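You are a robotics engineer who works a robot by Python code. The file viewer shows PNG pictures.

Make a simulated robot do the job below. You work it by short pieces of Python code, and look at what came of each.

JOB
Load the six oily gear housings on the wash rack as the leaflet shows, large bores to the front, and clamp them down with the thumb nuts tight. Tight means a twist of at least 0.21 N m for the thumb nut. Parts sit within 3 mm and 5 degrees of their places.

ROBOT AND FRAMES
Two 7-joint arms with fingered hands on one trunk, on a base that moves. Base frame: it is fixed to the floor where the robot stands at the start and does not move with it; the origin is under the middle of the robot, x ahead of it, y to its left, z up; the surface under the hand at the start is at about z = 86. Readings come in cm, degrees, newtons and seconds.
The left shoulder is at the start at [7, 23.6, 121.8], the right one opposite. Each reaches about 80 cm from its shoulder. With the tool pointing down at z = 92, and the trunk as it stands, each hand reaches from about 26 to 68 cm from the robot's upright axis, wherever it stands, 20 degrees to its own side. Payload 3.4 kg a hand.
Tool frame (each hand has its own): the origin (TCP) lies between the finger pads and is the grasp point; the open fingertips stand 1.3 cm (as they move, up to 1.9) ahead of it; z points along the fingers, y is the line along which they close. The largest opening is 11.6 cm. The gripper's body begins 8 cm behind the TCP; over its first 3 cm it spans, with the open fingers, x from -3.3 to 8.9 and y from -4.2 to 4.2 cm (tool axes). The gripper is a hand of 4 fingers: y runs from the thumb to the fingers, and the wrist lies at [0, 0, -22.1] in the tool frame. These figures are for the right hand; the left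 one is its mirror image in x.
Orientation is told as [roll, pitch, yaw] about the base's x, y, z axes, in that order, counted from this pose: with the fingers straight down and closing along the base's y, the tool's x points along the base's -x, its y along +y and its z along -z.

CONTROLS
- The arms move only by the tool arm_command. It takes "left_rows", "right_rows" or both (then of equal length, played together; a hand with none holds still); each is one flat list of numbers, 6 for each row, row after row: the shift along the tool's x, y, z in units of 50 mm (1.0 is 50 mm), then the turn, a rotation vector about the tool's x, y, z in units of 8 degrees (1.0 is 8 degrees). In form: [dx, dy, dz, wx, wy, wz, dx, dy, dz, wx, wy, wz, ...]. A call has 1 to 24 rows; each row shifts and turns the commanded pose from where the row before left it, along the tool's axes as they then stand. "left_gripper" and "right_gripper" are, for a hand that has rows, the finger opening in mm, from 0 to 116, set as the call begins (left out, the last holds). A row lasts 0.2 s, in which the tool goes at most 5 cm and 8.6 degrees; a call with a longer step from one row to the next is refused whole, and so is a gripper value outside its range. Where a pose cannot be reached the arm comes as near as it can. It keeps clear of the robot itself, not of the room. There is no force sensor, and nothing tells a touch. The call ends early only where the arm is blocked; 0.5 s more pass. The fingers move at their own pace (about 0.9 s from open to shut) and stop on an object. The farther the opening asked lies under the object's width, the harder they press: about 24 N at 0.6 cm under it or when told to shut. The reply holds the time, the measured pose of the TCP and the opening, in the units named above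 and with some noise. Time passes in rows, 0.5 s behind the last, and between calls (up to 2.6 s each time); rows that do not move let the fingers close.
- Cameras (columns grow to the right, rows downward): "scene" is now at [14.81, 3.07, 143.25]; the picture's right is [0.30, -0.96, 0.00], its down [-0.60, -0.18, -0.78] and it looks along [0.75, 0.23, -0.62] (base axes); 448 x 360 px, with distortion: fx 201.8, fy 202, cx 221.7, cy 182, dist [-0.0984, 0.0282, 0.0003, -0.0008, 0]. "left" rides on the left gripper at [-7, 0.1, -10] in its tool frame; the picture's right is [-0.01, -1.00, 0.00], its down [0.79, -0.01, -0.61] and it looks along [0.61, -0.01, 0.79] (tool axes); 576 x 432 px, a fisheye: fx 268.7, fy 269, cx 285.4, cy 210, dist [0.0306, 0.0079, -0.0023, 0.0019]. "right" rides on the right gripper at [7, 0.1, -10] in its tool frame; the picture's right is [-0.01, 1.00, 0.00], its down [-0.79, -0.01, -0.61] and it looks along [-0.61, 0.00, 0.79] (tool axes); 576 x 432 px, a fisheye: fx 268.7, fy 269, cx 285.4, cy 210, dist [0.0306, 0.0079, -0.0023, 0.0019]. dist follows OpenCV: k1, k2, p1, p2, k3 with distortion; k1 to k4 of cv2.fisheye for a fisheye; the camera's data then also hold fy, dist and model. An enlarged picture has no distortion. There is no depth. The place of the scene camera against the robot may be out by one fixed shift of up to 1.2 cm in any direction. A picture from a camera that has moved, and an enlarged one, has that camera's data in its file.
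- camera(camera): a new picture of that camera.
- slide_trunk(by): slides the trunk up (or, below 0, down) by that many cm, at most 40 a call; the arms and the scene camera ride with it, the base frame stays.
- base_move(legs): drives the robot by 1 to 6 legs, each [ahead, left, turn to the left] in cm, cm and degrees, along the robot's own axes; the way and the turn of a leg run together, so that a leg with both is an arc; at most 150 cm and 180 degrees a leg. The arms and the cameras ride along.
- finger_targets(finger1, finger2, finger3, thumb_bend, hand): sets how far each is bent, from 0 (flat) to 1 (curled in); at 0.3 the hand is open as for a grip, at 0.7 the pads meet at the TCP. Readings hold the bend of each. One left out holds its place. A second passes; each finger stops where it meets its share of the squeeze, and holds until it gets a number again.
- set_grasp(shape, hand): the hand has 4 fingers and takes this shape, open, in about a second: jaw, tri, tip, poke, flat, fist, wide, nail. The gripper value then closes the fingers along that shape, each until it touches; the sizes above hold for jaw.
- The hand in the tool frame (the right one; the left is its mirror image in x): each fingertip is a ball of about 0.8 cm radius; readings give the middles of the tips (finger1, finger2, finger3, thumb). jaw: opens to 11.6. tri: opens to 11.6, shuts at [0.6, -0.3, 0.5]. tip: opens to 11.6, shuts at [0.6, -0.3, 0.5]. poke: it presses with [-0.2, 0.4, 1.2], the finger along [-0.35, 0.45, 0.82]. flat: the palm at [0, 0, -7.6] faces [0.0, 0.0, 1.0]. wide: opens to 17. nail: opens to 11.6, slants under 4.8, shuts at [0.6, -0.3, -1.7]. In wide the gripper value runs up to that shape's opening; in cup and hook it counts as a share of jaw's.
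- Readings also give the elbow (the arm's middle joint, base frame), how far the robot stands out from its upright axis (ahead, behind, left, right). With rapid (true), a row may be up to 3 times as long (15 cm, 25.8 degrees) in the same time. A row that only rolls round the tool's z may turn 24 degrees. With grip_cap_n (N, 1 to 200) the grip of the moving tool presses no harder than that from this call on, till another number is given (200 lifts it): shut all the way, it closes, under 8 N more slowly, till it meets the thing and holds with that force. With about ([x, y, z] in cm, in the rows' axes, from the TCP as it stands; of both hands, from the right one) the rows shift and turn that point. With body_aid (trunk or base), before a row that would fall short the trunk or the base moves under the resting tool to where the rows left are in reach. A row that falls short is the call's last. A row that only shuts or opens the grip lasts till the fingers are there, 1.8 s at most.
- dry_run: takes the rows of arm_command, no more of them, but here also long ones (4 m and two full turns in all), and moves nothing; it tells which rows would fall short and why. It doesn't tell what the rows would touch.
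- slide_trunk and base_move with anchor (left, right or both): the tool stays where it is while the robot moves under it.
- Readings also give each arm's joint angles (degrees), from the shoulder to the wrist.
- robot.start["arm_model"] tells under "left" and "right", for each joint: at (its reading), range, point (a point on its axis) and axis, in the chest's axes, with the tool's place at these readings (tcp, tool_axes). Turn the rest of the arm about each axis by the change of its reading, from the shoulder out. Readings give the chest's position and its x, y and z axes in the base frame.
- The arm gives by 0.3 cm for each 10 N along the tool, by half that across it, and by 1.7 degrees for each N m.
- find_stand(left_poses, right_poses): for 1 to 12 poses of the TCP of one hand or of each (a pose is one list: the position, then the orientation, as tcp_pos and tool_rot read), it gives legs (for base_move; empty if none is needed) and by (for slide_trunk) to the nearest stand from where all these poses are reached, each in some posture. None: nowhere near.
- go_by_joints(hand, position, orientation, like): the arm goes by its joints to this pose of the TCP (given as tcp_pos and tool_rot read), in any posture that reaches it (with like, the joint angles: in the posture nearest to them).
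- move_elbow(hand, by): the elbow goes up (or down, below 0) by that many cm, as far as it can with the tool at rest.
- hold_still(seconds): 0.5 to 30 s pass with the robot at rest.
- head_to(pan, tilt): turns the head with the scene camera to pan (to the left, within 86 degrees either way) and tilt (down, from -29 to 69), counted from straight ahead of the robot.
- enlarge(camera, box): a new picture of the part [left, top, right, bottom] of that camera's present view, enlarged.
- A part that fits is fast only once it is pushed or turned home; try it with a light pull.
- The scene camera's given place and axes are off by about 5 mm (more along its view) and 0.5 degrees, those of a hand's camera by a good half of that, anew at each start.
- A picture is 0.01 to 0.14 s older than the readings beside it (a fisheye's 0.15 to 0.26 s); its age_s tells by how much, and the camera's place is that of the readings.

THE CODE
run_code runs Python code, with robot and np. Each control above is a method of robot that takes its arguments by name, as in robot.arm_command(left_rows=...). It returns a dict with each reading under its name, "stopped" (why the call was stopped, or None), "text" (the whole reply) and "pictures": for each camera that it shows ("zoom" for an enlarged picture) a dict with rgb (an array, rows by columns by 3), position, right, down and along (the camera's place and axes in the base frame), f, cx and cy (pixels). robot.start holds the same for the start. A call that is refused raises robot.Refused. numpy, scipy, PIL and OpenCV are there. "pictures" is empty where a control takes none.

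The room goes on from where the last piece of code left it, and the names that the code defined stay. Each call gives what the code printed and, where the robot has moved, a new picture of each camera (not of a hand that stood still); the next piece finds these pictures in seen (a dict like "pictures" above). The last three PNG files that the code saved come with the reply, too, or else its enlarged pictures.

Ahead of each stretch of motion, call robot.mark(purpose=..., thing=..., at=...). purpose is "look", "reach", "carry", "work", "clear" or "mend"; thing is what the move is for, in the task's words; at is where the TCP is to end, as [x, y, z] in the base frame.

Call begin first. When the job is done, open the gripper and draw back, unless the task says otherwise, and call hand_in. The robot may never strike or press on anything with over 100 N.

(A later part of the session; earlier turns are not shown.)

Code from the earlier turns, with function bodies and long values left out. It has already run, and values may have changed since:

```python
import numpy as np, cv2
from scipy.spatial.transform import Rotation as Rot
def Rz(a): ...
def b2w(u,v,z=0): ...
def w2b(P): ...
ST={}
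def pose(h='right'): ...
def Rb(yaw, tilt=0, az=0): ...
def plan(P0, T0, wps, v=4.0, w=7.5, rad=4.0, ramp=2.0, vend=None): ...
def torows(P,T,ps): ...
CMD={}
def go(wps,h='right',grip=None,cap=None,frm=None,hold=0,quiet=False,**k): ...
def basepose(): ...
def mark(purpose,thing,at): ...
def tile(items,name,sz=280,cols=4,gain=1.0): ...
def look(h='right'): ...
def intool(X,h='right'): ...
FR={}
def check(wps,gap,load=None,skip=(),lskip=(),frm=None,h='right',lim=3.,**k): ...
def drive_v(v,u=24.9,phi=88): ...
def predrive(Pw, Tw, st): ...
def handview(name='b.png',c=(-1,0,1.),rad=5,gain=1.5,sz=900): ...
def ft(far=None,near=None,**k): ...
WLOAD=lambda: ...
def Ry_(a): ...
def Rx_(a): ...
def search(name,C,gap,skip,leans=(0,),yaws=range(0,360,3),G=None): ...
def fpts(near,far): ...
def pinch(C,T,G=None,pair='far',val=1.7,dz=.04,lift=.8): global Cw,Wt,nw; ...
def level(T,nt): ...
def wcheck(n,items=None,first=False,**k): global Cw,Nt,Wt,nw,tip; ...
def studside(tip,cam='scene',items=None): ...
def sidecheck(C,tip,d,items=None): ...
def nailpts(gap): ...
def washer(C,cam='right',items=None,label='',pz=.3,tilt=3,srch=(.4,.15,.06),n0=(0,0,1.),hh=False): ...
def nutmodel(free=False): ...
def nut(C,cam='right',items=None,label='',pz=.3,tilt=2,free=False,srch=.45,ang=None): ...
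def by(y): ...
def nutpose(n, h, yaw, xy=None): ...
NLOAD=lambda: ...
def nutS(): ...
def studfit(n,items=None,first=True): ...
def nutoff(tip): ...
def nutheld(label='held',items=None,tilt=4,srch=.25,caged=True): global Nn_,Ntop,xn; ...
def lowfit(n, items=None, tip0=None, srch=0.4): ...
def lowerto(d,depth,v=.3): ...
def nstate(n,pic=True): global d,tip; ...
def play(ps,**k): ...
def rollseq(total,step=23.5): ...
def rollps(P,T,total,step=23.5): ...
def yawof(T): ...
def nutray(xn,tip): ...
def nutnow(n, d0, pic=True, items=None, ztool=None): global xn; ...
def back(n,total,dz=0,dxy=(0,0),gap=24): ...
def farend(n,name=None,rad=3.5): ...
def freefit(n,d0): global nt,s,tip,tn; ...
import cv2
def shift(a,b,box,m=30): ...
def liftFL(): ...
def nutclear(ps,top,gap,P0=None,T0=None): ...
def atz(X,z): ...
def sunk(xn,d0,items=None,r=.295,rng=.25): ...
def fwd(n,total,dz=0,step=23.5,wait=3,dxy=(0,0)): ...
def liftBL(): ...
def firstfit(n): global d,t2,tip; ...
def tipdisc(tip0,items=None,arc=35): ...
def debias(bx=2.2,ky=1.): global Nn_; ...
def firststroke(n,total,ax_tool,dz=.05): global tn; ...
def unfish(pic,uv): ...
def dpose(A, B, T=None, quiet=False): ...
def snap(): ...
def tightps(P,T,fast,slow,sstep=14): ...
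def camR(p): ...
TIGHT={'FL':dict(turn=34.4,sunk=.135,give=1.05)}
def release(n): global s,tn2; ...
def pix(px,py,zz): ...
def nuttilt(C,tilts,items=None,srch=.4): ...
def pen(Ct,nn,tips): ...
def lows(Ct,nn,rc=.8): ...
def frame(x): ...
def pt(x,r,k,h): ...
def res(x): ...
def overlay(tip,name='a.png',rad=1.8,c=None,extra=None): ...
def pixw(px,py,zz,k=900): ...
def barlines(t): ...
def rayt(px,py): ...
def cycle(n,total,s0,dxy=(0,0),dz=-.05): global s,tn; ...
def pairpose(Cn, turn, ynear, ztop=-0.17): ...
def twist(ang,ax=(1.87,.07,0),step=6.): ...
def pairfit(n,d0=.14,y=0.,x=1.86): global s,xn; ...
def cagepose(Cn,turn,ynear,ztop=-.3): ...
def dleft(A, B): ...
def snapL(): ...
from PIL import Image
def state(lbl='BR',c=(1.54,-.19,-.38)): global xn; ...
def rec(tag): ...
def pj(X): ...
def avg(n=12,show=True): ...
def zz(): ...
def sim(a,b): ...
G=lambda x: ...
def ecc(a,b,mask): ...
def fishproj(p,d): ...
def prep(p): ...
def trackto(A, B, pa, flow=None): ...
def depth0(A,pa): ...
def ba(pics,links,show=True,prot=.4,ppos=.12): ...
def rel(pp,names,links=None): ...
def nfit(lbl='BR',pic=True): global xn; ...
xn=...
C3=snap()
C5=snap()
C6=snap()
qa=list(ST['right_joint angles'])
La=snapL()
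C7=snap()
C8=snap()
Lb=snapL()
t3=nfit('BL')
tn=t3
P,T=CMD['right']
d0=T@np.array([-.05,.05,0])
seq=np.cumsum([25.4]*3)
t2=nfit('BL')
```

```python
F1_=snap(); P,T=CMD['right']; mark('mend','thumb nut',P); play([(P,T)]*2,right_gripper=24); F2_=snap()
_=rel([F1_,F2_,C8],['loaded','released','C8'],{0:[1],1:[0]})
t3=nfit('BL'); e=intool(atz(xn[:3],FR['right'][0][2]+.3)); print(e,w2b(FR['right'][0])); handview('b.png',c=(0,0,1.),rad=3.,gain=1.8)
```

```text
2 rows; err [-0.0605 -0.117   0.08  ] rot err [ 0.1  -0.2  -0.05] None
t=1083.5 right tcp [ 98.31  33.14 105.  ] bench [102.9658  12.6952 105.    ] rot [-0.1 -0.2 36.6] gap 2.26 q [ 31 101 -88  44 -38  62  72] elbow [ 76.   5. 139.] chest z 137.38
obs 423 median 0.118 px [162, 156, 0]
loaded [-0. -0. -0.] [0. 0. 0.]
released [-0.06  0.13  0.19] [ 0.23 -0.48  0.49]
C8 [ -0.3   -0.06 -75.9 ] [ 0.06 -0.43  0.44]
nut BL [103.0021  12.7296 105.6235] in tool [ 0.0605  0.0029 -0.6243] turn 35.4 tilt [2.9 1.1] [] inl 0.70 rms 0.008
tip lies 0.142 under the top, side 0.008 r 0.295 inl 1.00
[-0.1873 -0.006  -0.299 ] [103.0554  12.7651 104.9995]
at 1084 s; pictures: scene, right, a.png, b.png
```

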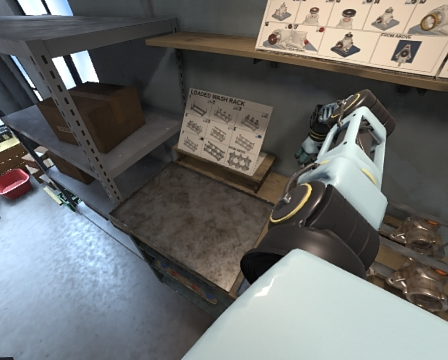

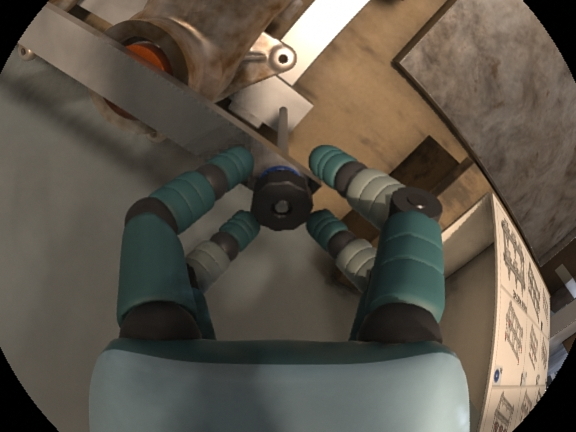

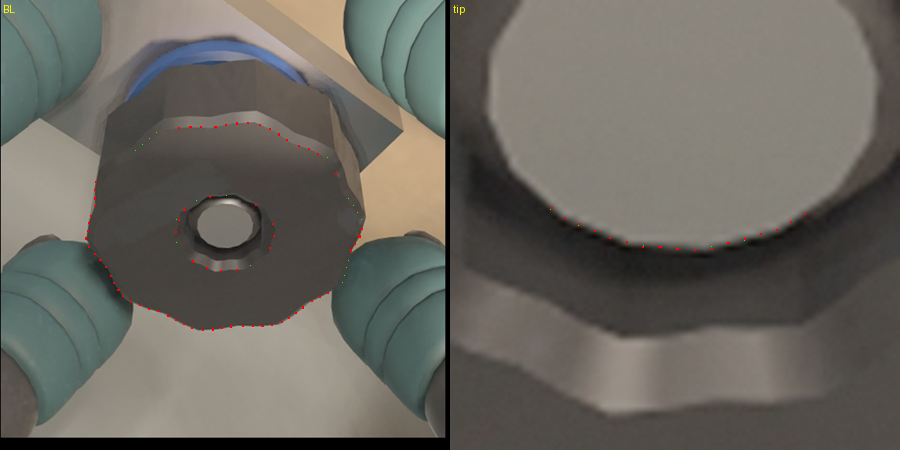

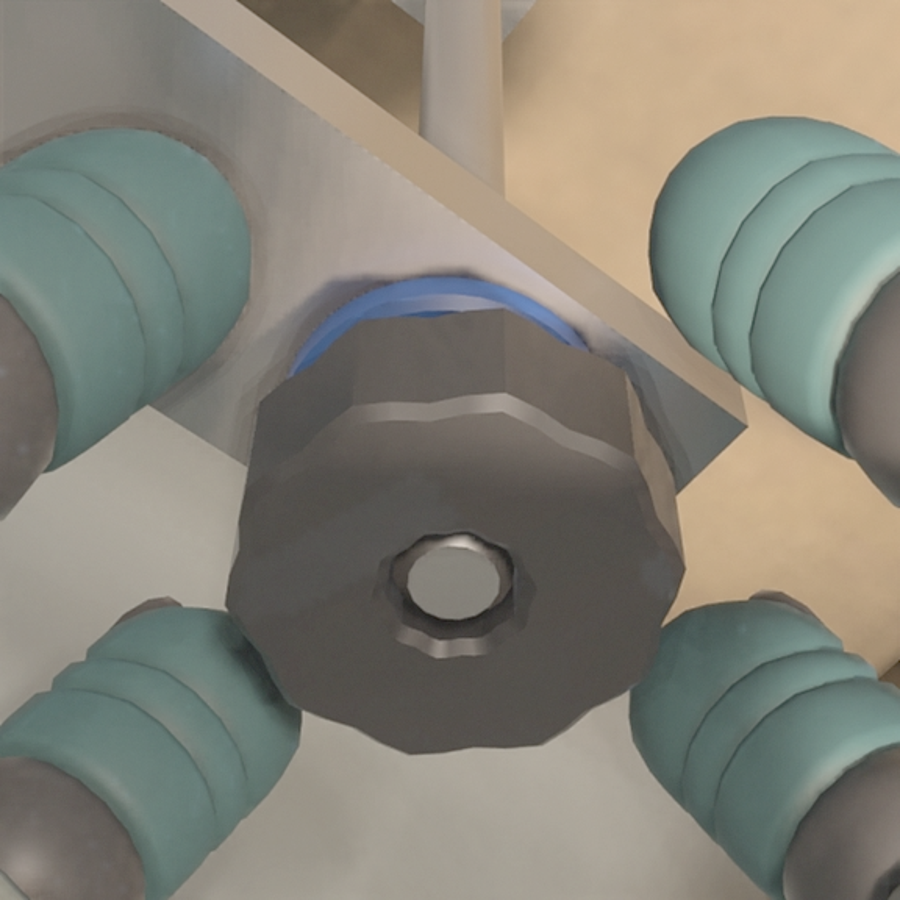

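```python
def nfit(lbl='BR',pic=True,z=None,items=None):
    global xn
    look(); Pm,Tm=FR['right']; it=[] if items is None else items
    xn=nut(np.r_[Pm[:2],105.27],items=it,label=lbl,pz=.004,tilt=.02,srch=.45)
    if pic and items is None: tile(it,'a.png',sz=450,gain=1.6)
    return xn[3]%36
P,T=CMD['right']; Pg=P+T@np.array([-.13,0,0]); Pg[2]=104.58; mark('reach','thumb nut',Pg); play([(Pg,T@Rz(-8))])
items=[]; G0=snap(); th=[nfit('open',items=items)]
mark('work','thumb nut',Pg); ft(finger1=.715,finger2=.715,finger3=.715,thumb_bend=.715); GS=[G0,snap()]; th.append(nfit('closed',items=items))
for k in range(3):
    P,T=CMD['right']; play([(P,T@Rz(6)),(P,T@Rz(12))]); GS.append(snap()); th.append(nfit('%d'%(12*k+12),items=items)); print(ST['right_fingertips'])
print('nut advance per step',[round((a-b+9)%36-9,1) for a,b in zip(th,th[1:])])
_=rel(GS,['open','closed','12','24','36'],{0:[1,2],1:[0,2],2:[0,1,3],3:[2,4],4:[3]}); tile(items,'a.png',sz=330,cols=5,gain=1.7)
```

```text
1 rows; err [ 0.024  -0.0698  0.    ] rot err [-0.1  -0.1  -0.05] None
t=1084.3 right tcp [ 98.47  33.3  104.58] bench [103.1547  12.8197 104.58  ] rot [ 0.1 -0.1 44.6] gap 2.27 q [ 31 100 -88  43 -37  62  63] elbow [ 75.   5. 139.] chest z 137.32
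nut open [103.2945  12.9172 105.2721] in tool [-0.0652 -0.0026 -0.5921] turn 35.3 tilt [-0. -0.] [] inl 0.63 rms 0.009
t=1085.7 gap 0.02 bend [0.71, 0.7, 0.71, 0.71] tips [[1.98, 0.64, 0.46], [-1.88, 0.82, 0.4], [-1.91, -0.69, 0.39], [1.97, -0.87, 0.38]] None
nut closed [103.2518  12.7514 105.2691] in tool [-0.0068 -0.1047 -0.513 ] turn 33.0 tilt [0. 0.] [] inl 0.79 rms 0.012
2 rows; err [-0.0408 -0.0872  0.04  ] rot err [-0.4  -0.1  -0.25] None
t=1089.5 right tcp [ 98.41  33.27 104.62] bench [103.0899  12.8024 104.62  ] rot [ 0.4 -0.1 32.8] gap 0.02 q [ 30  99 -88  42 -36  63  74] elbow [ 76.   6. 139.] chest z 137.25
nut 12 [103.1925  12.7153 105.2708] in tool [ 0.0085 -0.0361 -0.7534] turn 28.5 tilt [-0.  0.] [] inl 0.86 rms 0.012
[[1.98, 0.64, 0.46], [-1.98, 0.65, 0.45], [-1.91, -0.69, 0.39], [1.92, -0.65, 0.41]]
2 rows; err [ 0.0782 -0.2035  0.23  ] rot err [-0.2   0.   -0.25] None
t=1090.8 right tcp [ 98.55  33.18 104.81] bench [103.2089  12.6861 104.81  ] rot [ 0.2  0.  20.8] gap 0.03 q [ 28  99 -87  42 -36  63  86] elbow [ 76.   6. 139.] chest z 137.27
nut 24 [103.4309  12.6093 105.2736] in tool [-0.1458 -0.0955 -0.5278] turn 29.6 tilt [-0. -0.] [] inl 0.67 rms 0.013
[[1.98, 0.64, 0.46], [-1.86, 0.26, 0.46], [-1.96, -0.62, 0.24], [1.83, -0.82, 0.76]]
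2 rows; err [-0.1139 -0.1947 -0.09  ] rot err [-0.2   0.2  -0.15] None
t=1091.9 right tcp [ 98.36  33.15 104.49] bench [103.0168  12.6949 104.49  ] rot [0.2 0.2 8.7] gap 0.0 q [ 27  99 -86  42 -35  63  98] elbow [ 76.   6. 139.] chest z 137.36
nut 36 [103.2938  12.871  105.2709] in tool [-0.0335 -0.0203 -0.6473] turn 28.4 tilt [-0.  0.] [] inl 0.79 rms 0.011
[[1.91, 0.58, 0.35], [-1.89, 0.73, 0.38], [-1.91, -0.59, 0.38], [1.92, -0.67, 0.43]]
nut advance per step [np.float64(2.3), np.float64(4.4), np.float64(-1.0), np.float64(1.1)]
obs 1207 median 0.122 px [264, 242, 169, 156, 97]
open [ 0.  0. -0.] [0. 0. 0.]
closed [ 0.26 -0.14 -0.29] [ 0.07  0.05 -0.26]
12 [-0.19  0.01 11.79] [-0.01  0.05  0.02]
24 [-0.16  0.1  23.84] [-0.07  0.12  0.  ]
36 [-0.03  0.16 35.7 ] [-0.12  0.01  0.08]
at 1092 s; pictures: scene, right, a.png
```

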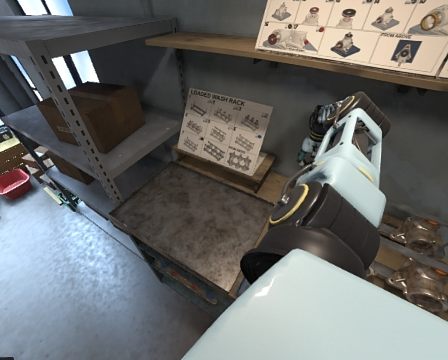

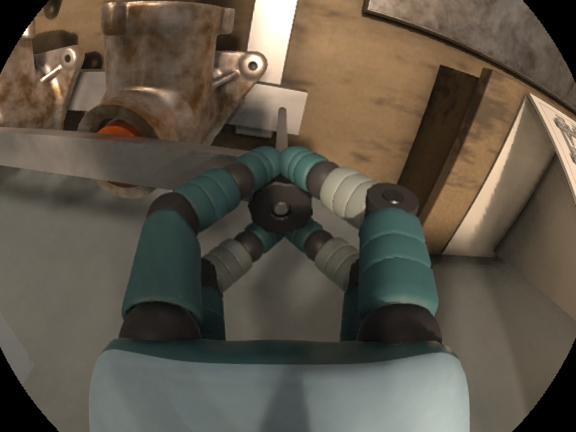

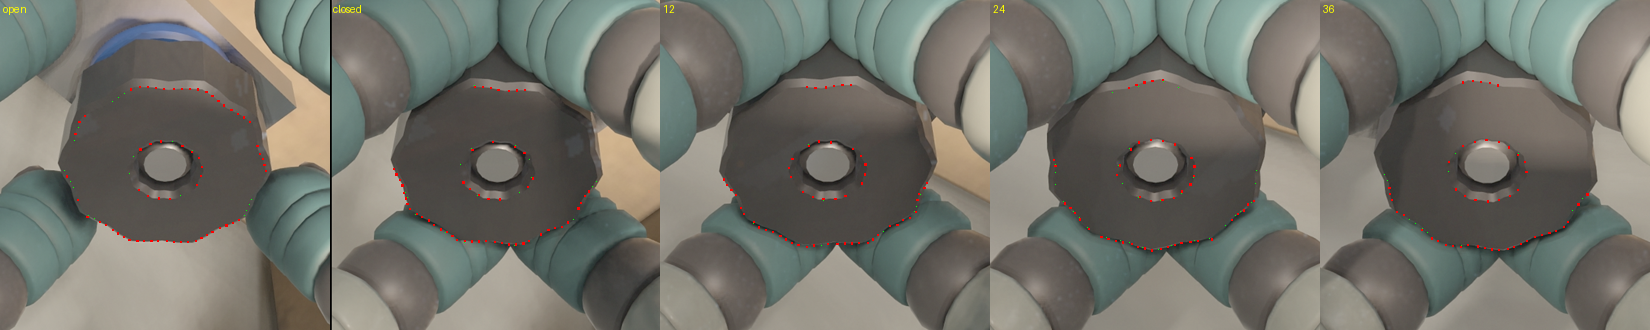

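```python
qa=list(ST['right_joint angles']); La=snapL(); G5=snap()
P,T=CMD['right']; mark('clear','thumb nut',P); play([(P,T)]*2,right_gripper=24); G6=snap(); Lb=snapL(); print(qa,ST['right_joint angles'],ST['chest axes'])
_=rel([G5,G6,GS[3]],['loaded','released','24']); dpose(G5,G6); dleft(La,Lb)
t3=nfit('BL')
```

```text
2 rows; err [-0.1081 -0.2163 -0.09  ] rot err [-0.1   0.2  -0.15] None
t=1092.9 right tcp [ 98.37  33.13 104.49] bench [103.0225  12.6733 104.49  ] rot [0.1 0.2 8.7] gap 2.54 q [ 27  99 -86  42 -35  63  98] elbow [ 76.   6. 139.] chest z 137.36
[27.1, 99.1, -86.0, 41.9, -35.2, 62.7, 98.1] [27.1, 99.1, -86.0, 41.9, -35.2, 62.7, 98.1] [[-0.1671, 0.9859, -0.0016], [-0.9859, -0.1671, 0.0011], [0.0008, 0.0017, 1.0]]
obs 799 median 0.089 px [249, 256, 178]
loaded [-0.  0.  0.] [0. 0. 0.]
released [0.03 0.01 0.16] [ 0.   -0.    0.01]
24 [ -0.21  -0.01 -11.86] [ 0.1  -0.09 -0.05]
turn (deg, tool) [0.037, 0.014, 0.154] shift (cm, tool) [0.005, 0.0, 0.011] n 307 med 0.03 px
trunk turn (base axes) [-0.014, -0.005, -0.016] shift [0.01, 0.06, -0.03] 300
nut BL [103.2941  12.8402 105.2712] in tool [-0.0403 -0.0204 -0.6489] turn 28.6 tilt [-0.  0.] [] inl 0.75 rms 0.008
at 1093 s; pictures: scene, right, a.png
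```

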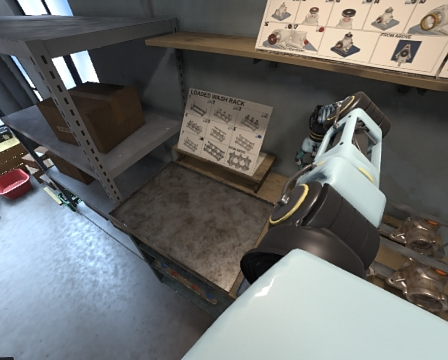

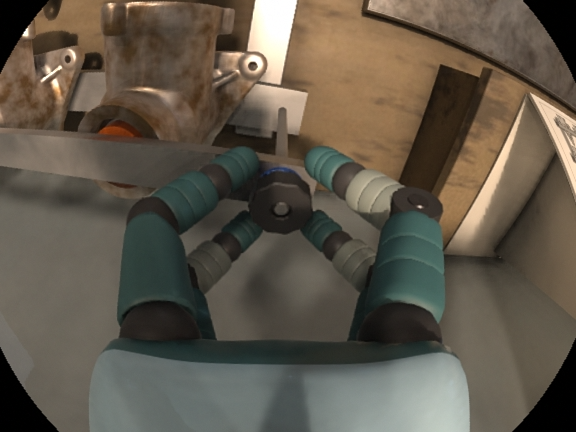

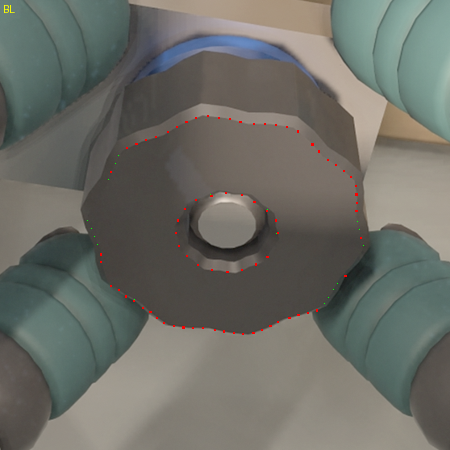

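```python
P,T=CMD['right']; Pg=P+[0,0,.36]; mark('reach','thumb nut',Pg); play([(Pg,T@Rz(-8))]); G0=snap()
mark('work','thumb nut',Pg); ft(finger1=.715,finger2=.715,finger3=.715,thumb_bend=.715); G1=snap(); items=[]; th=[t3,nfit('closed',items=items)]
P,T=CMD['right']; play([(P,T@Rz(5)),(P,T@Rz(10))]); G2=snap(); print(ST['right_fingertips']); th.append(nfit('10',items=items)); G3=snap()
print('nut advance per step',[round((a-b+9)%36-9,1) for a,b in zip(th,th[1:])])
_=rel([G0,G1,G2,G3,G6],['open','closed','10','later','G6']); tile(items,'a.png',sz=400,gain=1.7)
```

```text
1 rows; err [-0.1119 -0.1849  0.03  ] rot err [-0.2  -0.1  -0.05] None
t=1094.1 right tcp [ 98.36  33.16 104.97] bench [103.0188  12.7047 104.97  ] rot [ 0.2 -0.1 16.6] gap 2.49 q [ 34 100 -90  43 -39  63  92] elbow [ 76.   5. 139.] chest z 137.44
t=1095.5 gap 0.0 bend [0.71, 0.71, 0.7, 0.68] tips [[1.86, 0.66, 0.47], [-1.89, 0.62, 0.4], [-1.82, -0.68, 0.48], [1.79, -0.77, 0.25]] None
nut closed [103.2067  12.7596 105.2711] in tool [-0.0998 -0.0358 -0.284 ] turn 27.4 tilt [-0. -0.] [] inl 0.79 rms 0.013
2 rows; err [ 0.0034 -0.2698 -0.11  ] rot err [-0.2   0.   -0.45] None
t=1096.5 right tcp [ 98.49  33.1  104.83] bench [103.134   12.6198 104.83  ] rot [0.2 0.  7. ] gap 0.19 q [ 33 100 -90  43 -38  63 101] elbow [ 76.   5. 139.] chest z 137.44
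[[1.89, 0.81, 0.3], [-1.92, 0.88, 0.44], [-1.92, -0.57, 0.31], [1.83, -0.96, 0.32]]
nut 10 [103.2009  12.6395 105.2701] in tool [-0.019  -0.0267 -0.4745] turn 27.2 tilt [0. 0.] [] inl 0.72 rms 0.011
nut advance per step [np.float64(1.2), np.float64(0.2)]
obs 1436 median 0.105 px [246, 244, 233, 238, 252]
open [0. 0. 0.] [0. 0. 0.]
closed [-0.02  0.03  0.02] [ 0.05 -0.02 -0.02]
10 [-0.06 -0.05  9.47] [-0.02  0.1   0.11]
later [-0.05 -0.05  9.47] [-0.01  0.1   0.11]
G6 [-0.    0.21  7.84] [-0.05  0.06  0.4 ]
at 1097 s; pictures: scene, right, a.png
```

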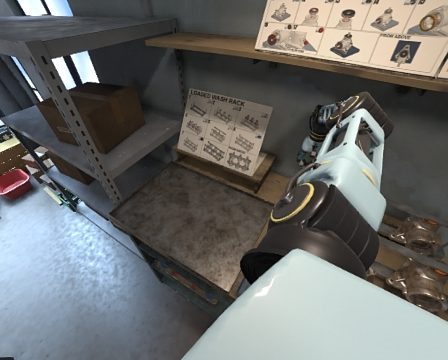

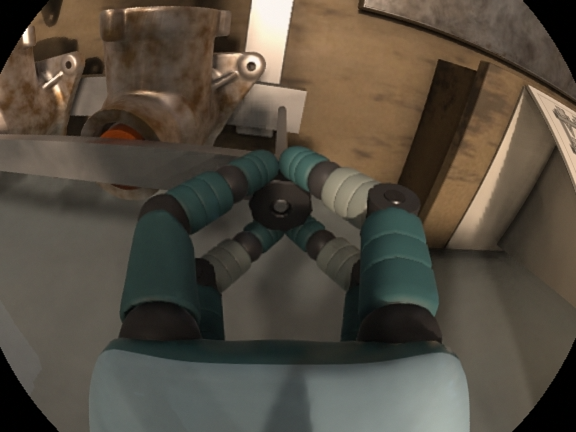

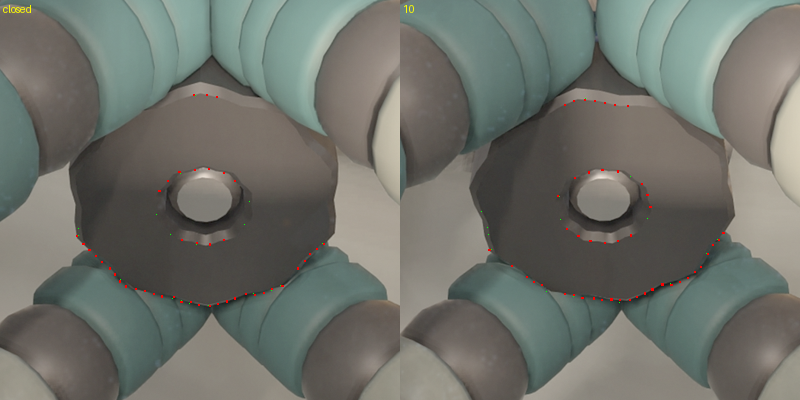

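```python
La=snapL(); P,T=CMD['right']; mark('clear','thumb nut',P); play([(P,T)]*2,right_gripper=24); G4=snap(); Lb=snapL()
Pb,Tb=rel([G3,G4,G0],['loaded','released','open']); dleft(La,Lb); t3=nfit('BL'); TIGHT['BL']=dict(turn=t3,give=np.degrees(Rot.from_matrix(Tb[0].T@Tb[1]).as_rotvec())[2]); print(TIGHT['BL'])
```

```text
2 rows; err [-0.0189 -0.0304  0.13  ] rot err [-0.2   0.   -0.25] None
t=1098.5 right tcp [ 98.42  33.33 105.07] bench [103.1117  12.8592 105.07  ] rot [0.2 0.  6.8] gap 2.51 q [ 33 100 -89  43 -39  63 102] elbow [ 76.   6. 139.] chest z 137.44
obs 834 median 0.109 px [221, 230, 226]
loaded [0. 0. 0.] [0. 0. 0.]
released [0.01 0.01 0.33] [-0.03  0.06 -0.2 ]
open [-0.01  0.09 -9.49] [-0.01 -0.14 -0.12]
trunk turn (base axes) [0.01, 0.006, 0.007] shift [-0.01, -0.03, -0.0] 290
nut BL [103.3294  12.7355 105.308 ] in tool [-0.0531 -0.0833 -0.2011] turn 28.5 tilt [0. 0.] [] inl 0.70 rms 0.008
{'turn': np.float64(28.503123316424098), 'give': np.float64(0.3284842403738115)}
at 1098 s; pictures: scene, right, a.png
```

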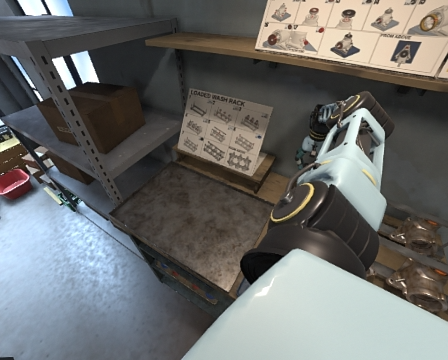

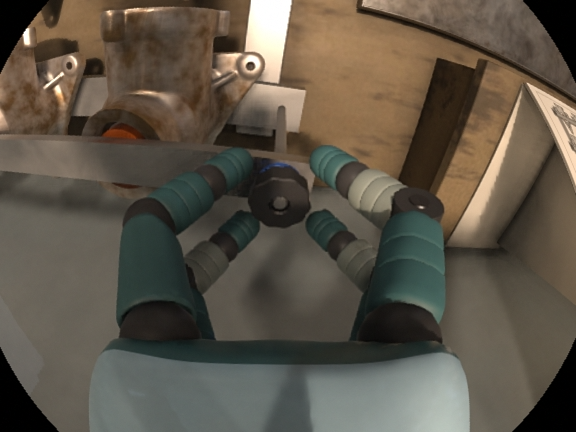

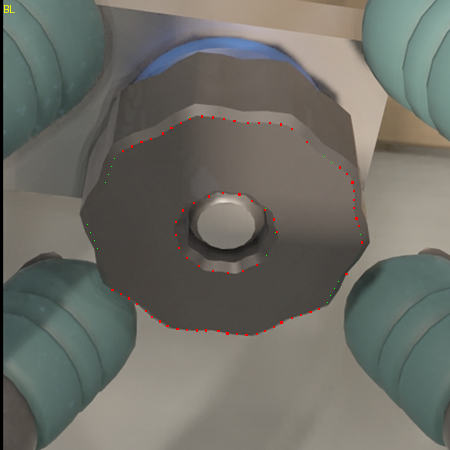

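```python
P,T=CMD['right']; P1=P+T@np.array([-.03,-.06,0]); tn=t3; mark('work','thumb nut',P1)
play([(P1,T)]*3,right_gripper=0); f=np.array(ST['right_fingertips']); print(f.tolist()); J1=snap()
Pm,Tm=pose()
if np.abs(f[:,1]).min()>.3 and np.linalg.norm(Pm-P1)<.4:
    play([(P1,T@Rz(a)) for a in (8,17,27,36)]); J2=snap(); print(ST['right_fingertips'],ST['right_joint angles']); t2=nfit('BL'); print('nut turned (mod 36)',(tn-t2)%36)
```

```text
3 rows; err [-0.1179  0.1202  0.09  ] rot err [-0.2   0.1  -0.25] None
t=1100.5 right tcp [ 98.34  33.41 105.03] bench [103.0494  12.9536 105.03  ] rot [0.2 0.1 6.8] gap 0.0 q [ 33 100 -89  44 -39  63 101] elbow [ 76.   6. 139.] chest z 137.4
[[1.95, 0.57, 0.38], [-1.95, 0.38, 0.31], [-1.89, -0.69, 0.34], [1.97, -0.4, 0.38]]
4 rows; err [-0.078 -0.133  0.06 ] rot err [-0.1   0.   -0.35] None
t=1102.1 right tcp [ 98.43  33.17 105.  ] bench [103.0893  12.7004 105.    ] rot [  0.1   0.  -29.1] gap 0.0 q [ 29 100 -87  44 -36  62 137] elbow [ 76.   6. 139.] chest z 137.41
[[1.89, 0.27, 0.39], [-1.92, 0.44, 0.36], [-1.9, -0.03, 0.07], [2.02, -0.19, 0.32]] [28.7, 100.2, -86.7, 43.6, -36.3, 62.2, 136.6]
nut BL [103.3328  12.667  105.2705] in tool [-0.0701  0.0064 -0.3212] turn 20.9 tilt [-0. -0.] [] inl 0.81 rms 0.012
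nut turned (mod 36) 7.59984400505229
at 1102 s; pictures: scene, right, a.png
```

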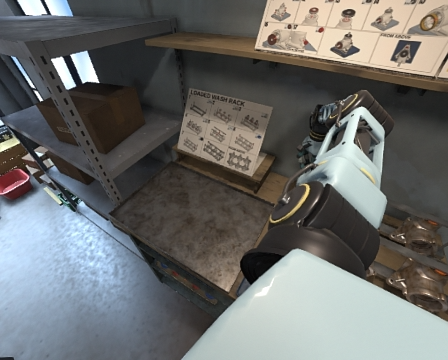

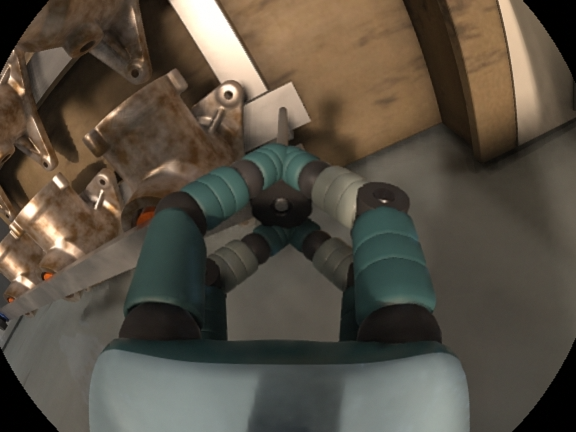

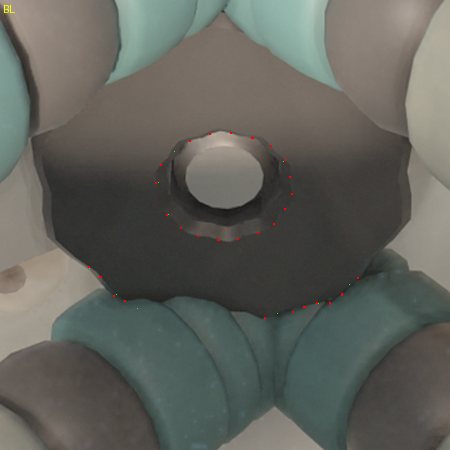

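```python
J2=snap(); La=snapL(); P,T=CMD['right']; mark('clear','thumb nut',P); play([(P,T)]*2,right_gripper=24); J3=snap(); Lb=snapL()
Pb,Tb=rel([J2,J3],['loaded','released']); dleft(La,Lb); t3=nfit('BL'); TIGHT['BL']=dict(turn=t3,give=np.degrees(Rot.from_matrix(Tb[0].T@Tb[1]).as_rotvec())[2]); print(TIGHT['BL'],ST['right_joint angles'])
```

```text
2 rows; err [-0.0857 -0.1211  0.2   ] rot err [-0.2   0.   -0.25] None
t=1103.6 right tcp [ 98.42  33.18 105.14] bench [103.0816  12.7122 105.14  ] rot [  0.2   0.  -29.2] gap 2.4 q [ 29 100 -86  44 -37  62 137] elbow [ 76.   6. 139.] chest z 137.4
obs 471 median 0.088 px [197, 200]
loaded [ 0. -0. -0.] [0. 0. 0.]
released [ 0.05 -0.33  0.49] [ 0.06  0.1  -0.02]
trunk turn (base axes) [-0.012, 0.017, 0.017] shift [-0.02, 0.11, 0.05] 286
nut BL [103.1235  12.6442 105.2677] in tool [-0.0917 -0.0955 -0.3523] turn 22.1 tilt [ 0. -0.] [] inl 0.74 rms 0.012
{'turn': np.float64(22.114699368622137), 'give': np.float64(0.4876686769087792)} [28.6, 100.2, -86.4, 43.6, -36.7, 62.3, 137.1]
at 1104 s; pictures: scene, right, a.png
```

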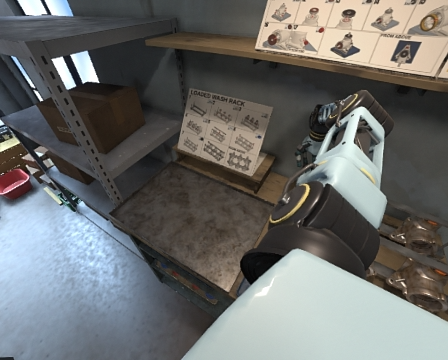

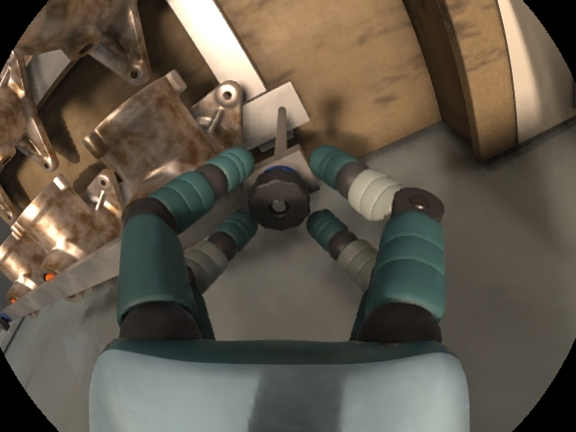

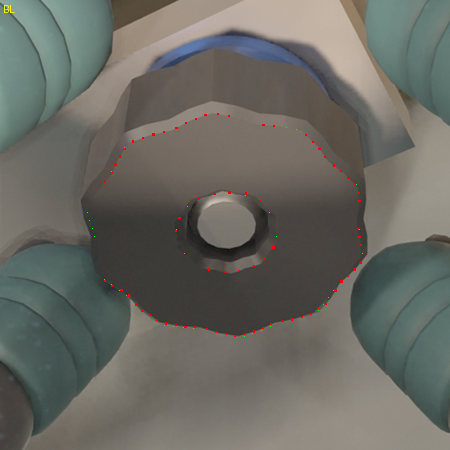

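```python
st=(24.6,-60.6,88); Pw=b2w(100.5,-43.22,108.2); Tw=Rb(100); Ph,Th=predrive(Pw,Tw,st); print(w2b(Ph),yawof(Th))
P,T=CMD['right']; y0=yawof(T); y1=yawof(Th); n=7
fz=[.25,.6,.88,1,1,1,1]; fx=[0,0,.03,.25,.6,.88,1]; fy=np.cumsum([14,22,23,23,23,21,14.]); fy/=fy[-1]
ps=[(np.r_[P[:2]+(Ph-P)[:2]*fx[i],P[2]+(Ph[2]-P[2])*fz[i]],Rb(y0+(y1-y0)*fy[i])) for i in range(n)]
c1=nutclear(ps,np.r_[P[:2],105.3],2.4); print(c1,(y1-y0)*np.diff(np.r_[0,fy]).max()); check([(p,t) for p,t in ps],gap=2.4)
t=robot.dry_run(right_rows=torows(P,T,ps))['text'].split('\n')[0]; print(t)
if 'every row' in t and c1>.2:
    mark('reach','thumb nut',Pw-[0,0,3.2]); r=play(ps,rapid=True)
    look(); items=[]
    try: xf=nut(b2w(83.7,13.7,105.27),items=items,label='FL',pz=.05,tilt=.1,srch=.7); print('FL was',TIGHT['FL'])
    except Exception as ex_: print('FL not seen',ex_)
    if not r.get('stopped') and np.linalg.norm(pose()[0]-Ph)<.6:
        drive_v(st[1],u=st[0]); print(basepose())
        xn=nut(b2w(100.5,-43.22,105.25),items=items,label='BR',pz=.1,tilt=.4,srch=.8); print(intool(atz(xn[:3],105.25)))
    tile(items,'a.png',sz=450,gain=1.6)
```

```text
[100.585   18.8813 108.2   ] 100.01963204996413
0.35133037197316075 21.26977035472001
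clearance: {'hand-studBL': (1.4, [103.0, 13.0, 105.0]), 'hand-B': (-0.7, [103.0, 13.0, 105.0])}
every row is in reach
7 rows; err [-0.2025 -0.0718  0.1   ] rot err [-0.1   0.   -0.38] None
t=1105.7 right tcp [ 94.55  38.61 108.3 ] bench [100.3825  18.8095 108.3   ] rot [  0.1   0.  100.4] gap 2.42 q [ 40 104 -78  57 -58  67  24] elbow [ 75.   4. 141.] chest z 137.58
nut FL [ 83.5951  13.6465 105.2155] in tool [ 2.1275 17.5347  3.0778] turn 35.3 tilt [-0.  0.] [] inl 0.77 rms 0.010
FL was {'turn': 34.4, 'sunk': 0.135, 'give': 1.05}
leg [-62.   -2.1  -0. ] base [ 24.61 -59.88  87.89] odo [36.07, -53.92, 99.3] [ 24.4912 -60.0716   0.    ]
t=1109.7 right tcp [106.96 -21.79 108.35] bench [100.3939 -42.8522 108.35  ] rot [  0.   -0.1 100.1] gap 2.42 q [ 40 104 -78  56 -58  67  24] elbow [ 75. -57. 141.] chest z 137.54
(np.float64(24.61175012826653), np.float64(-59.881953505407395), np.float64(87.89152254687396))
nut BR [100.4816 -43.3131 105.2414] in tool [0.5401 0.0689 3.0489] turn 25.0 tilt [-0.8 -1.1] [] inl 0.95 rms 0.009
[0.5446 0.069  3.0403]
at 1110 s; pictures: scene, right, left, a.png
```

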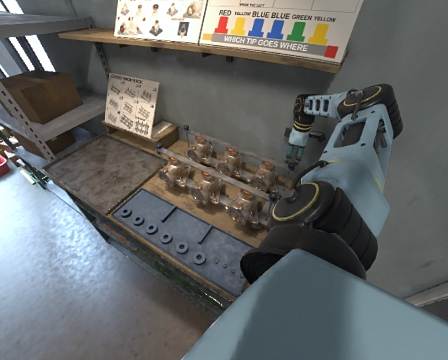

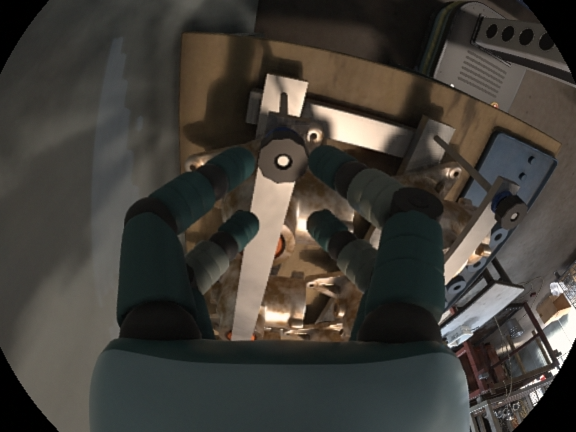

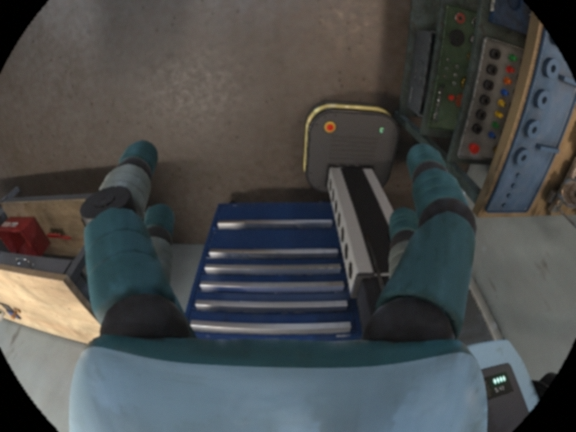

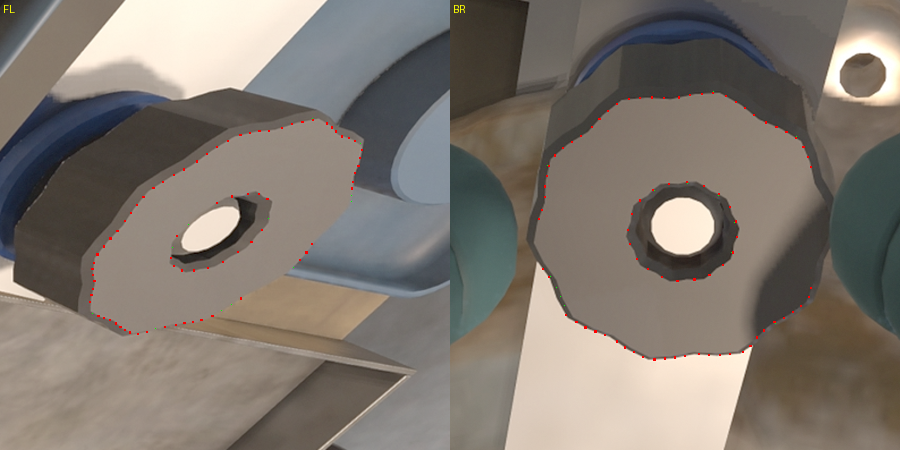

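```python
P,T=CMD['right']; Pg=P+T@np.array([.53,.07,0]); Pg[2]=104.9
mark('reach','thumb nut',Pg); go([(np.r_[Pg[:2],P[2]-1.3],T,1.3),(Pg,T,1.1)],frm=CMD['right'],w=8.3,rad=.3,ramp=1)
items=[]; G0=snap(); tn=nfit('BR',items=items); e=intool(xn[:3]); print(e)
if np.abs(e[:2]).max()<.2:
    mark('work','thumb nut',Pg); ft(finger1=.715,finger2=.715,finger3=.715,thumb_bend=.715); G1=snap()
    P,T=CMD['right']; play([(P,T@Rz(5)),(P,T@Rz(10))]); G2=snap(); print(ST['right_fingertips']); t2=nfit('10',items=items); G3=snap(); print('nut turned',(tn-t2+9)%36-9)
    _=rel([G0,G1,G2,G3],['open','closed','10','later'])
tile(items,'a.png',sz=400,gain=1.7)
```

```text
5 rows; err [-0.0961  0.1778  0.1   ]
t=1111.1 right tcp [107.02 -22.09 105.  ] bench [100.3923 -43.1582 105.    ] rot [  0.   -0.1 100.1] gap 2.42 q [ 39 101 -83  54 -54  62  22] elbow [ 75. -56. 140.] chest z 137.62
nut BR [100.4542 -43.0766 105.1642] in tool [-0.0519 -0.0494 -0.2098] turn 25.6 tilt [-0. -0.] [] inl 0.97 rms 0.007
[-0.0519 -0.0494 -0.2098]
t=1113.2 gap 0.0 bend [0.71, 0.7, 0.7, 0.71] tips [[1.81, 0.68, 0.34], [-1.88, 0.76, 0.46], [-1.87, -0.78, 0.37], [1.81, -0.69, 0.39]] None
2 rows; err [0.0981 0.1103 0.17  ] rot err [ 0.35  0.08 -0.1 ] None
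t=1114.4 right tcp [107.19 -22.14 105.07] bench [100.5488 -43.2413 105.07  ] rot [-0.3 -0.1 90.2] gap 0.0 q [ 38 101 -82  54 -53  62  32] elbow [ 76. -56. 140.] chest z 137.54
[[1.91, 0.74, 0.44], [-1.91, 0.88, 0.53], [-1.92, -0.61, 0.45], [2.05, -0.55, 0.49]]
nut 10 [100.4725 -43.2136 105.2684] in tool [ 0.0032  0.0216 -0.3756] turn 25.0 tilt [-0.  0.] [] inl 0.93 rms 0.011
nut turned 0.5684461295006891
obs 662 median 0.152 px [115, 126, 94, 103]
open [-0. -0.  0.] [0. 0. 0.]
closed [-0.04  0.01  0.05] [ 0.06 -0.01  0.17]
10 [0.24 0.04 9.95] [-0.02 -0.09  0.11]
later [0.24 0.05 9.96] [-0.02 -0.09  0.11]
at 1114 s; pictures: scene, right, a.png
```

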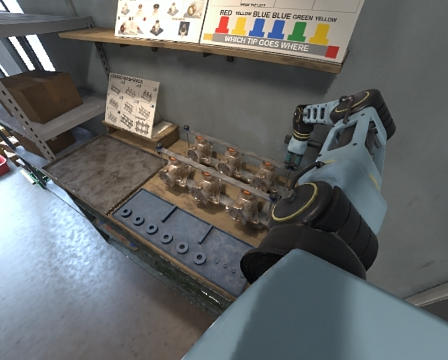

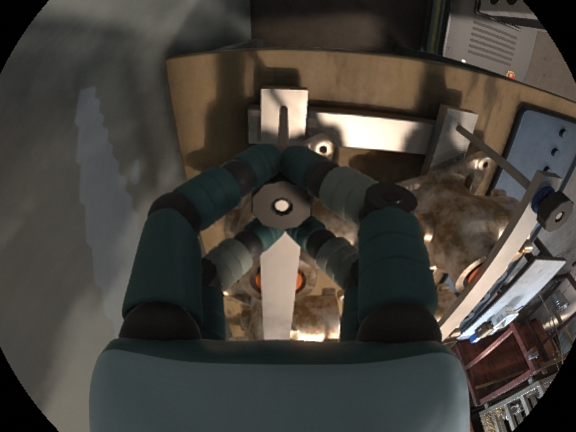

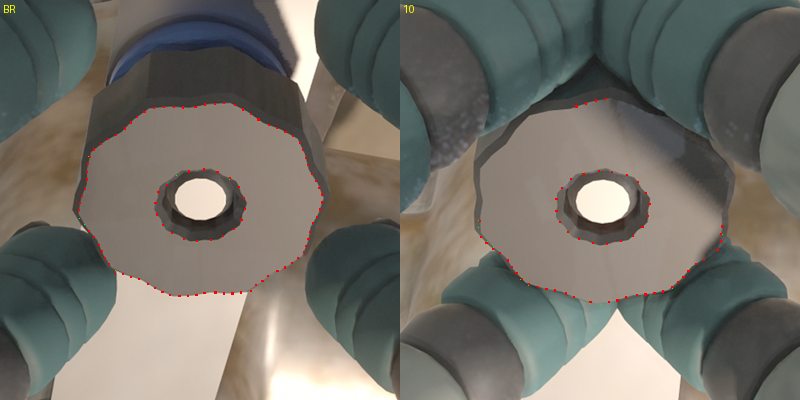

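```python
P,T=CMD['right']; tn=t2; mark('work','thumb nut',P)
play([(P,T)]*2,right_gripper=0); f=np.array(ST['right_fingertips']); print(f.tolist()); Pm,Tm=pose()
if (f[:2,1].min()>.1) and (f[2:,1].max()<-.1) and np.linalg.norm(Pm-P)<.45:
    play([(P,T@Rz(a)) for a in (8,17,27,37,45)]); J2=snap(); print(ST['right_fingertips'],ST['right_joint angles']); t2=nfit('BR'); print('nut turned (mod 36)',(tn-t2)%36)
```

```text
2 rows; err [ 0.0041  0.15   -0.01  ] rot err [ 0.15  0.08 -0.2 ] None
t=1115.2 right tcp [107.09 -22.12 104.89] bench [100.4549 -43.2016 104.89  ] rot [-0.1 -0.1 90.3] gap 0.0 q [ 38 101 -82  54 -53  62  32] elbow [ 76. -56. 139.] chest z 137.62
[[1.9, 0.32, 0.38], [-1.88, 0.21, 0.41], [-1.88, -0.31, 0.36], [1.97, -0.16, 0.14]]
5 rows; err [0.022  0.1872 0.    ] rot err [ 0.17  0.39 -1.1 ] None
t=1117.1 right tcp [107.1  -22.08 104.9 ] bench [100.4727 -43.1645 104.9   ] rot [ 0.   0.3 46.2] gap 0.0 q [ 33 101 -79  54 -51  62  75] elbow [ 76. -56. 140.] chest z 137.62
[[1.87, 0.09, 0.29], [-1.84, 0.73, 0.63], [-1.9, 0.29, 0.18], [2.01, -0.47, 0.28]] [32.6, 101.1, -78.9, 53.5, -51.3, 62.0, 75.2]
nut BR [100.6121 -43.1398 105.2696] in tool [ 0.0213 -0.0133 -0.4118] turn 12.8 tilt [0. 0.] [] inl 0.67 rms 0.011
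nut turned (mod 36) 12.20504142888668
at 1117 s; pictures: scene, right, a.png
```

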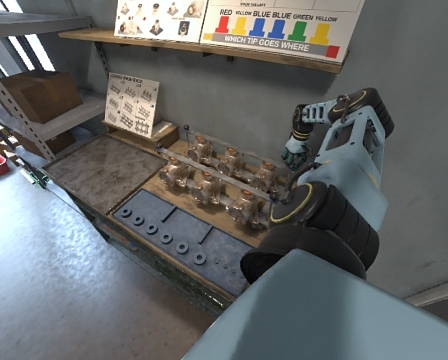

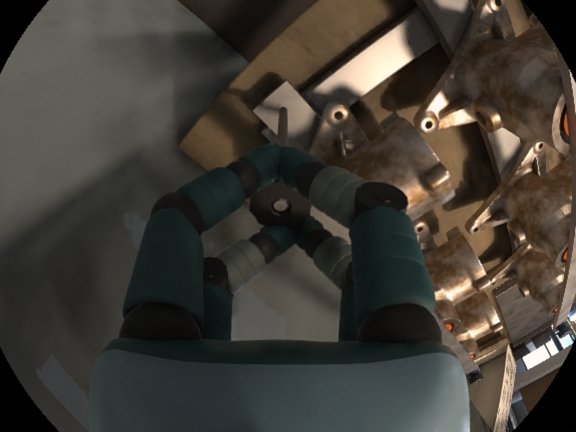

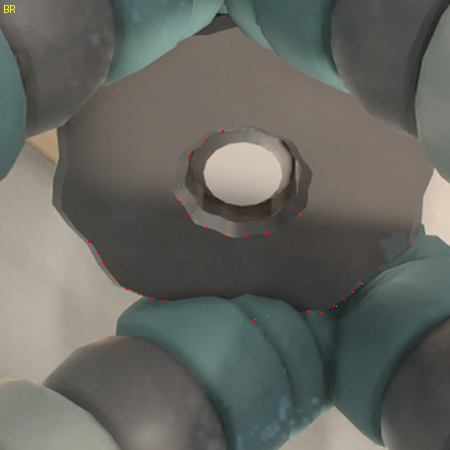

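```python
J2=snap(); La=snapL(); P,T=CMD['right']; mark('clear','thumb nut',P); play([(P,T)]*2,right_gripper=24); J3=snap(); Lb=snapL()
Pb,Tb=rel([J2,J3],['loaded','released']); dleft(La,Lb); t3=nfit('BR'); TIGHT['BR']=dict(turn=t3,give=np.degrees(Rot.from_matrix(Tb[0].T@Tb[1]).as_rotvec())[2]); print(TIGHT,ST['right_joint angles'])
```

```text
2 rows; err [ 0.0543 -0.0032  0.09  ] rot err [ 0.06 -0.01 -0.2 ] None
t=1118.9 right tcp [107.17 -22.26 104.99] bench [100.5051 -43.3549 104.99  ] rot [ 0.1 -0.1 45.3] gap 2.35 q [ 33 101 -79  54 -51  62  76] elbow [ 76. -56. 140.] chest z 137.56
obs 406 median 0.092 px [195, 181]
loaded [ 0. -0.  0.] [0. 0. 0.]
released [-0.32 -0.62  0.99] [ 0.11 -0.15 -0.06]
trunk turn (base axes) [0.267, 0.06, 0.042] shift [0.02, -0.6, 0.11] 157
nut BR [100.6038 -43.0721 105.2683] in tool [-0.1095  0.1461 -0.304 ] turn 14.9 tilt [0. 0.] [] inl 0.70 rms 0.010
{'FL': {'turn': 34.4, 'sunk': 0.135, 'give': 1.05}, 'FR': {'turn': np.float64(28.736204736889633), 'sunk': np.float64(0.13920998982737232), 'give': np.float64(0.5412023990796202)}, 'BL': {'turn': np.float64(22.114699368622137), 'give': np.float64(0.4876686769087792)}, 'BR': {'turn': np.float64(14.890714855777514), 'give': np.float64(0.993128625481053)}} [32.6, 101.3, -79.2, 53.6, -50.8, 61.6, 75.7]
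at 1119 s; pictures: scene, right, a.png
```

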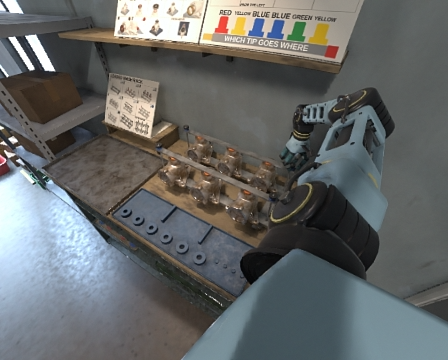

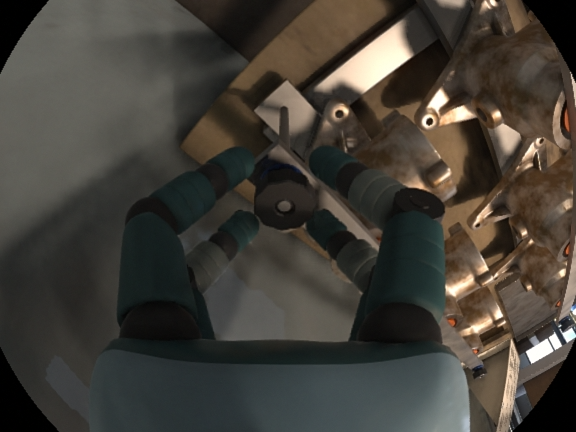

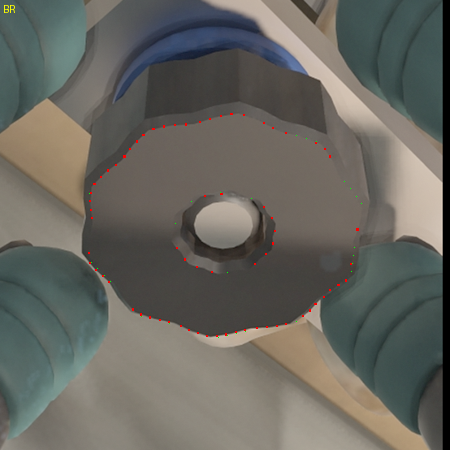

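```python
P,T=CMD['right']; y0=yawof(T); Pe=b2w(70,-47,113)
wps=[(P+[0,0,4.0],T,2.),(b2w(84,-46,110),Rb(y0+14)),(Pe,Rb(y0+28))]
ps=plan(P,T,wps,rad=2.,w=8.3,ramp=1); c1=nutclear(ps,np.r_[P[:2],105.3],8.); c2=nutclear(ps,b2w(81.1,-42.25,105.3),8.); print(c1,c2,len(ps)); check(wps,gap=8.)
t=robot.dry_run(right_rows=torows(P,T,ps))['text'].split('\n')[0]; print(t)
if 'every row' in t and min(c1,c2)>.3:
    mark('clear','wash rack',Pe); play(ps,right_gripper=80)
```

```text
2.643821662290776 3.215814484883014 11
clearance: {'hand-BR': (2.6, [100.0, -43.0, 105.0]), 'hand-B': (0.6, [100.0, -43.0, 105.0])}
right hand would fall short: row 10, 11 (row 10: joint 2 at its end (1 is at the shoulder); short by 0.5 cm and 0.0 degrees; the last pose is in reach with the trunk moved by 5.0 cm; with body_aid the robot looks for a place from which the rows are in reach)
at 1119 s; pictures: scene
```

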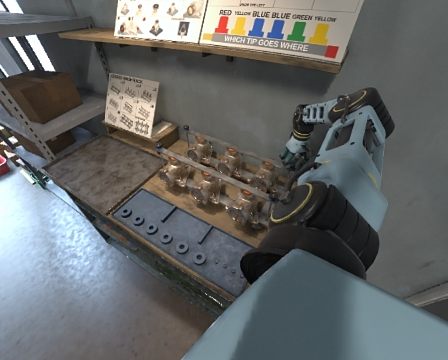

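```python
for Pe in (b2w(70,-56,107),b2w(72,-57,108),b2w(70,-50,107),b2w(73,-54,108)):
    wps=[(P+[0,0,4.0],T,2.),(b2w(86,-50,109.5),Rb(y0+14)),(Pe,Rb(y0+28))]
    ps=plan(P,T,wps,rad=2.,w=8.3,ramp=1); c1=nutclear(ps,np.r_[P[:2],105.3],8.); c2=nutclear(ps,b2w(81.1,-42.25,105.3),8.)
    t=robot.dry_run(right_rows=torows(P,T,ps))['text'].split('\n')[0]; print(w2b(Pe),c1,c2,t[:120])
    if 'every row' in t and min(c1,c2)>1:
        check(wps,gap=8.); mark('clear','wash rack',Pe); play(ps,right_gripper=80); break
```

```text
[ 70. -56. 107.] 2.8046117194067866 3.4690560136007123 right hand would fall short: row 11, 12 (row 11: joint 2 at its end (1 is at the shoulder); short by 3.7 cm and 3.0 degr
[ 72. -57. 108.] 2.8046117194067866 3.5396155922977797 right hand would fall short: row 10, 11 (row 10: joint 2 at its end (1 is at the shoulder); short by 4.0 cm and 3.0 degr
[ 70. -50. 107.] 2.8046117194067866 3.0983347253309517 every row is in reach
clearance: {'hand-BR': (2.6, [100.0, -43.0, 105.0]), 'hand-B': (0.6, [100.0, -43.0, 105.0])}
11 rows; err [-0.0426  0.0121  0.04  ] rot err [ 0.1 -0.  -0.2] None
t=1122.5 right tcp [ 78.58 -34.9  107.04] bench [ 69.9574 -49.9879 107.04  ] rot [-0.1  0.  73.3] gap 8.06 q [ 22 145 -87 144 -86  24 103] elbow [ 66. -63. 157.] chest z 137.57
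at 1122 s; pictures: scene, right
```

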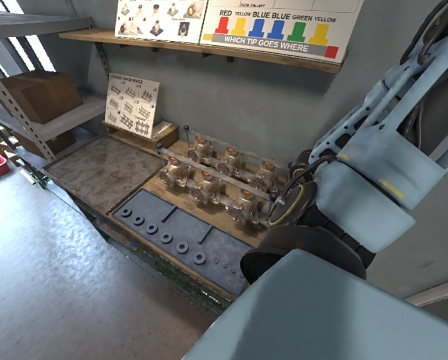

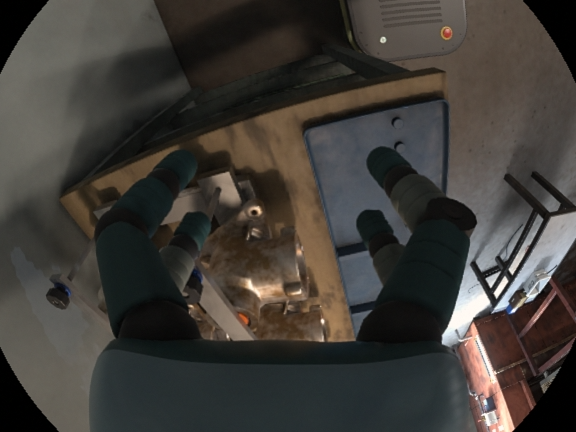

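```python
z1=robot.enlarge(camera='scene',box=[145,115,305,245])['pictures']['zoom']['rgb']
z2=robot.enlarge(camera='scene',box=[100,65,165,142])['pictures']['zoom']['rgb']
Image.fromarray(cv2.resize(G(z1),None,fx=2.6,fy=2.6,interpolation=cv2.INTER_CUBIC)).save('a.png')
Image.fromarray(cv2.resize(z2,None,fx=2.2,fy=2.2,interpolation=cv2.INTER_CUBIC)).save('b.png')
zs=[robot.enlarge(camera='scene',box=b)['pictures']['zoom']['rgb'] for b in ([150,118,225,193],[215,135,295,215])]
Image.fromarray(np.hstack([cv2.resize(G(z),(800,800),interpolation=cv2.INTER_CUBIC) for z in zs])).save('c.png')
```

```text
at 1122 s; pictures: a.png, b.png, c.png
```

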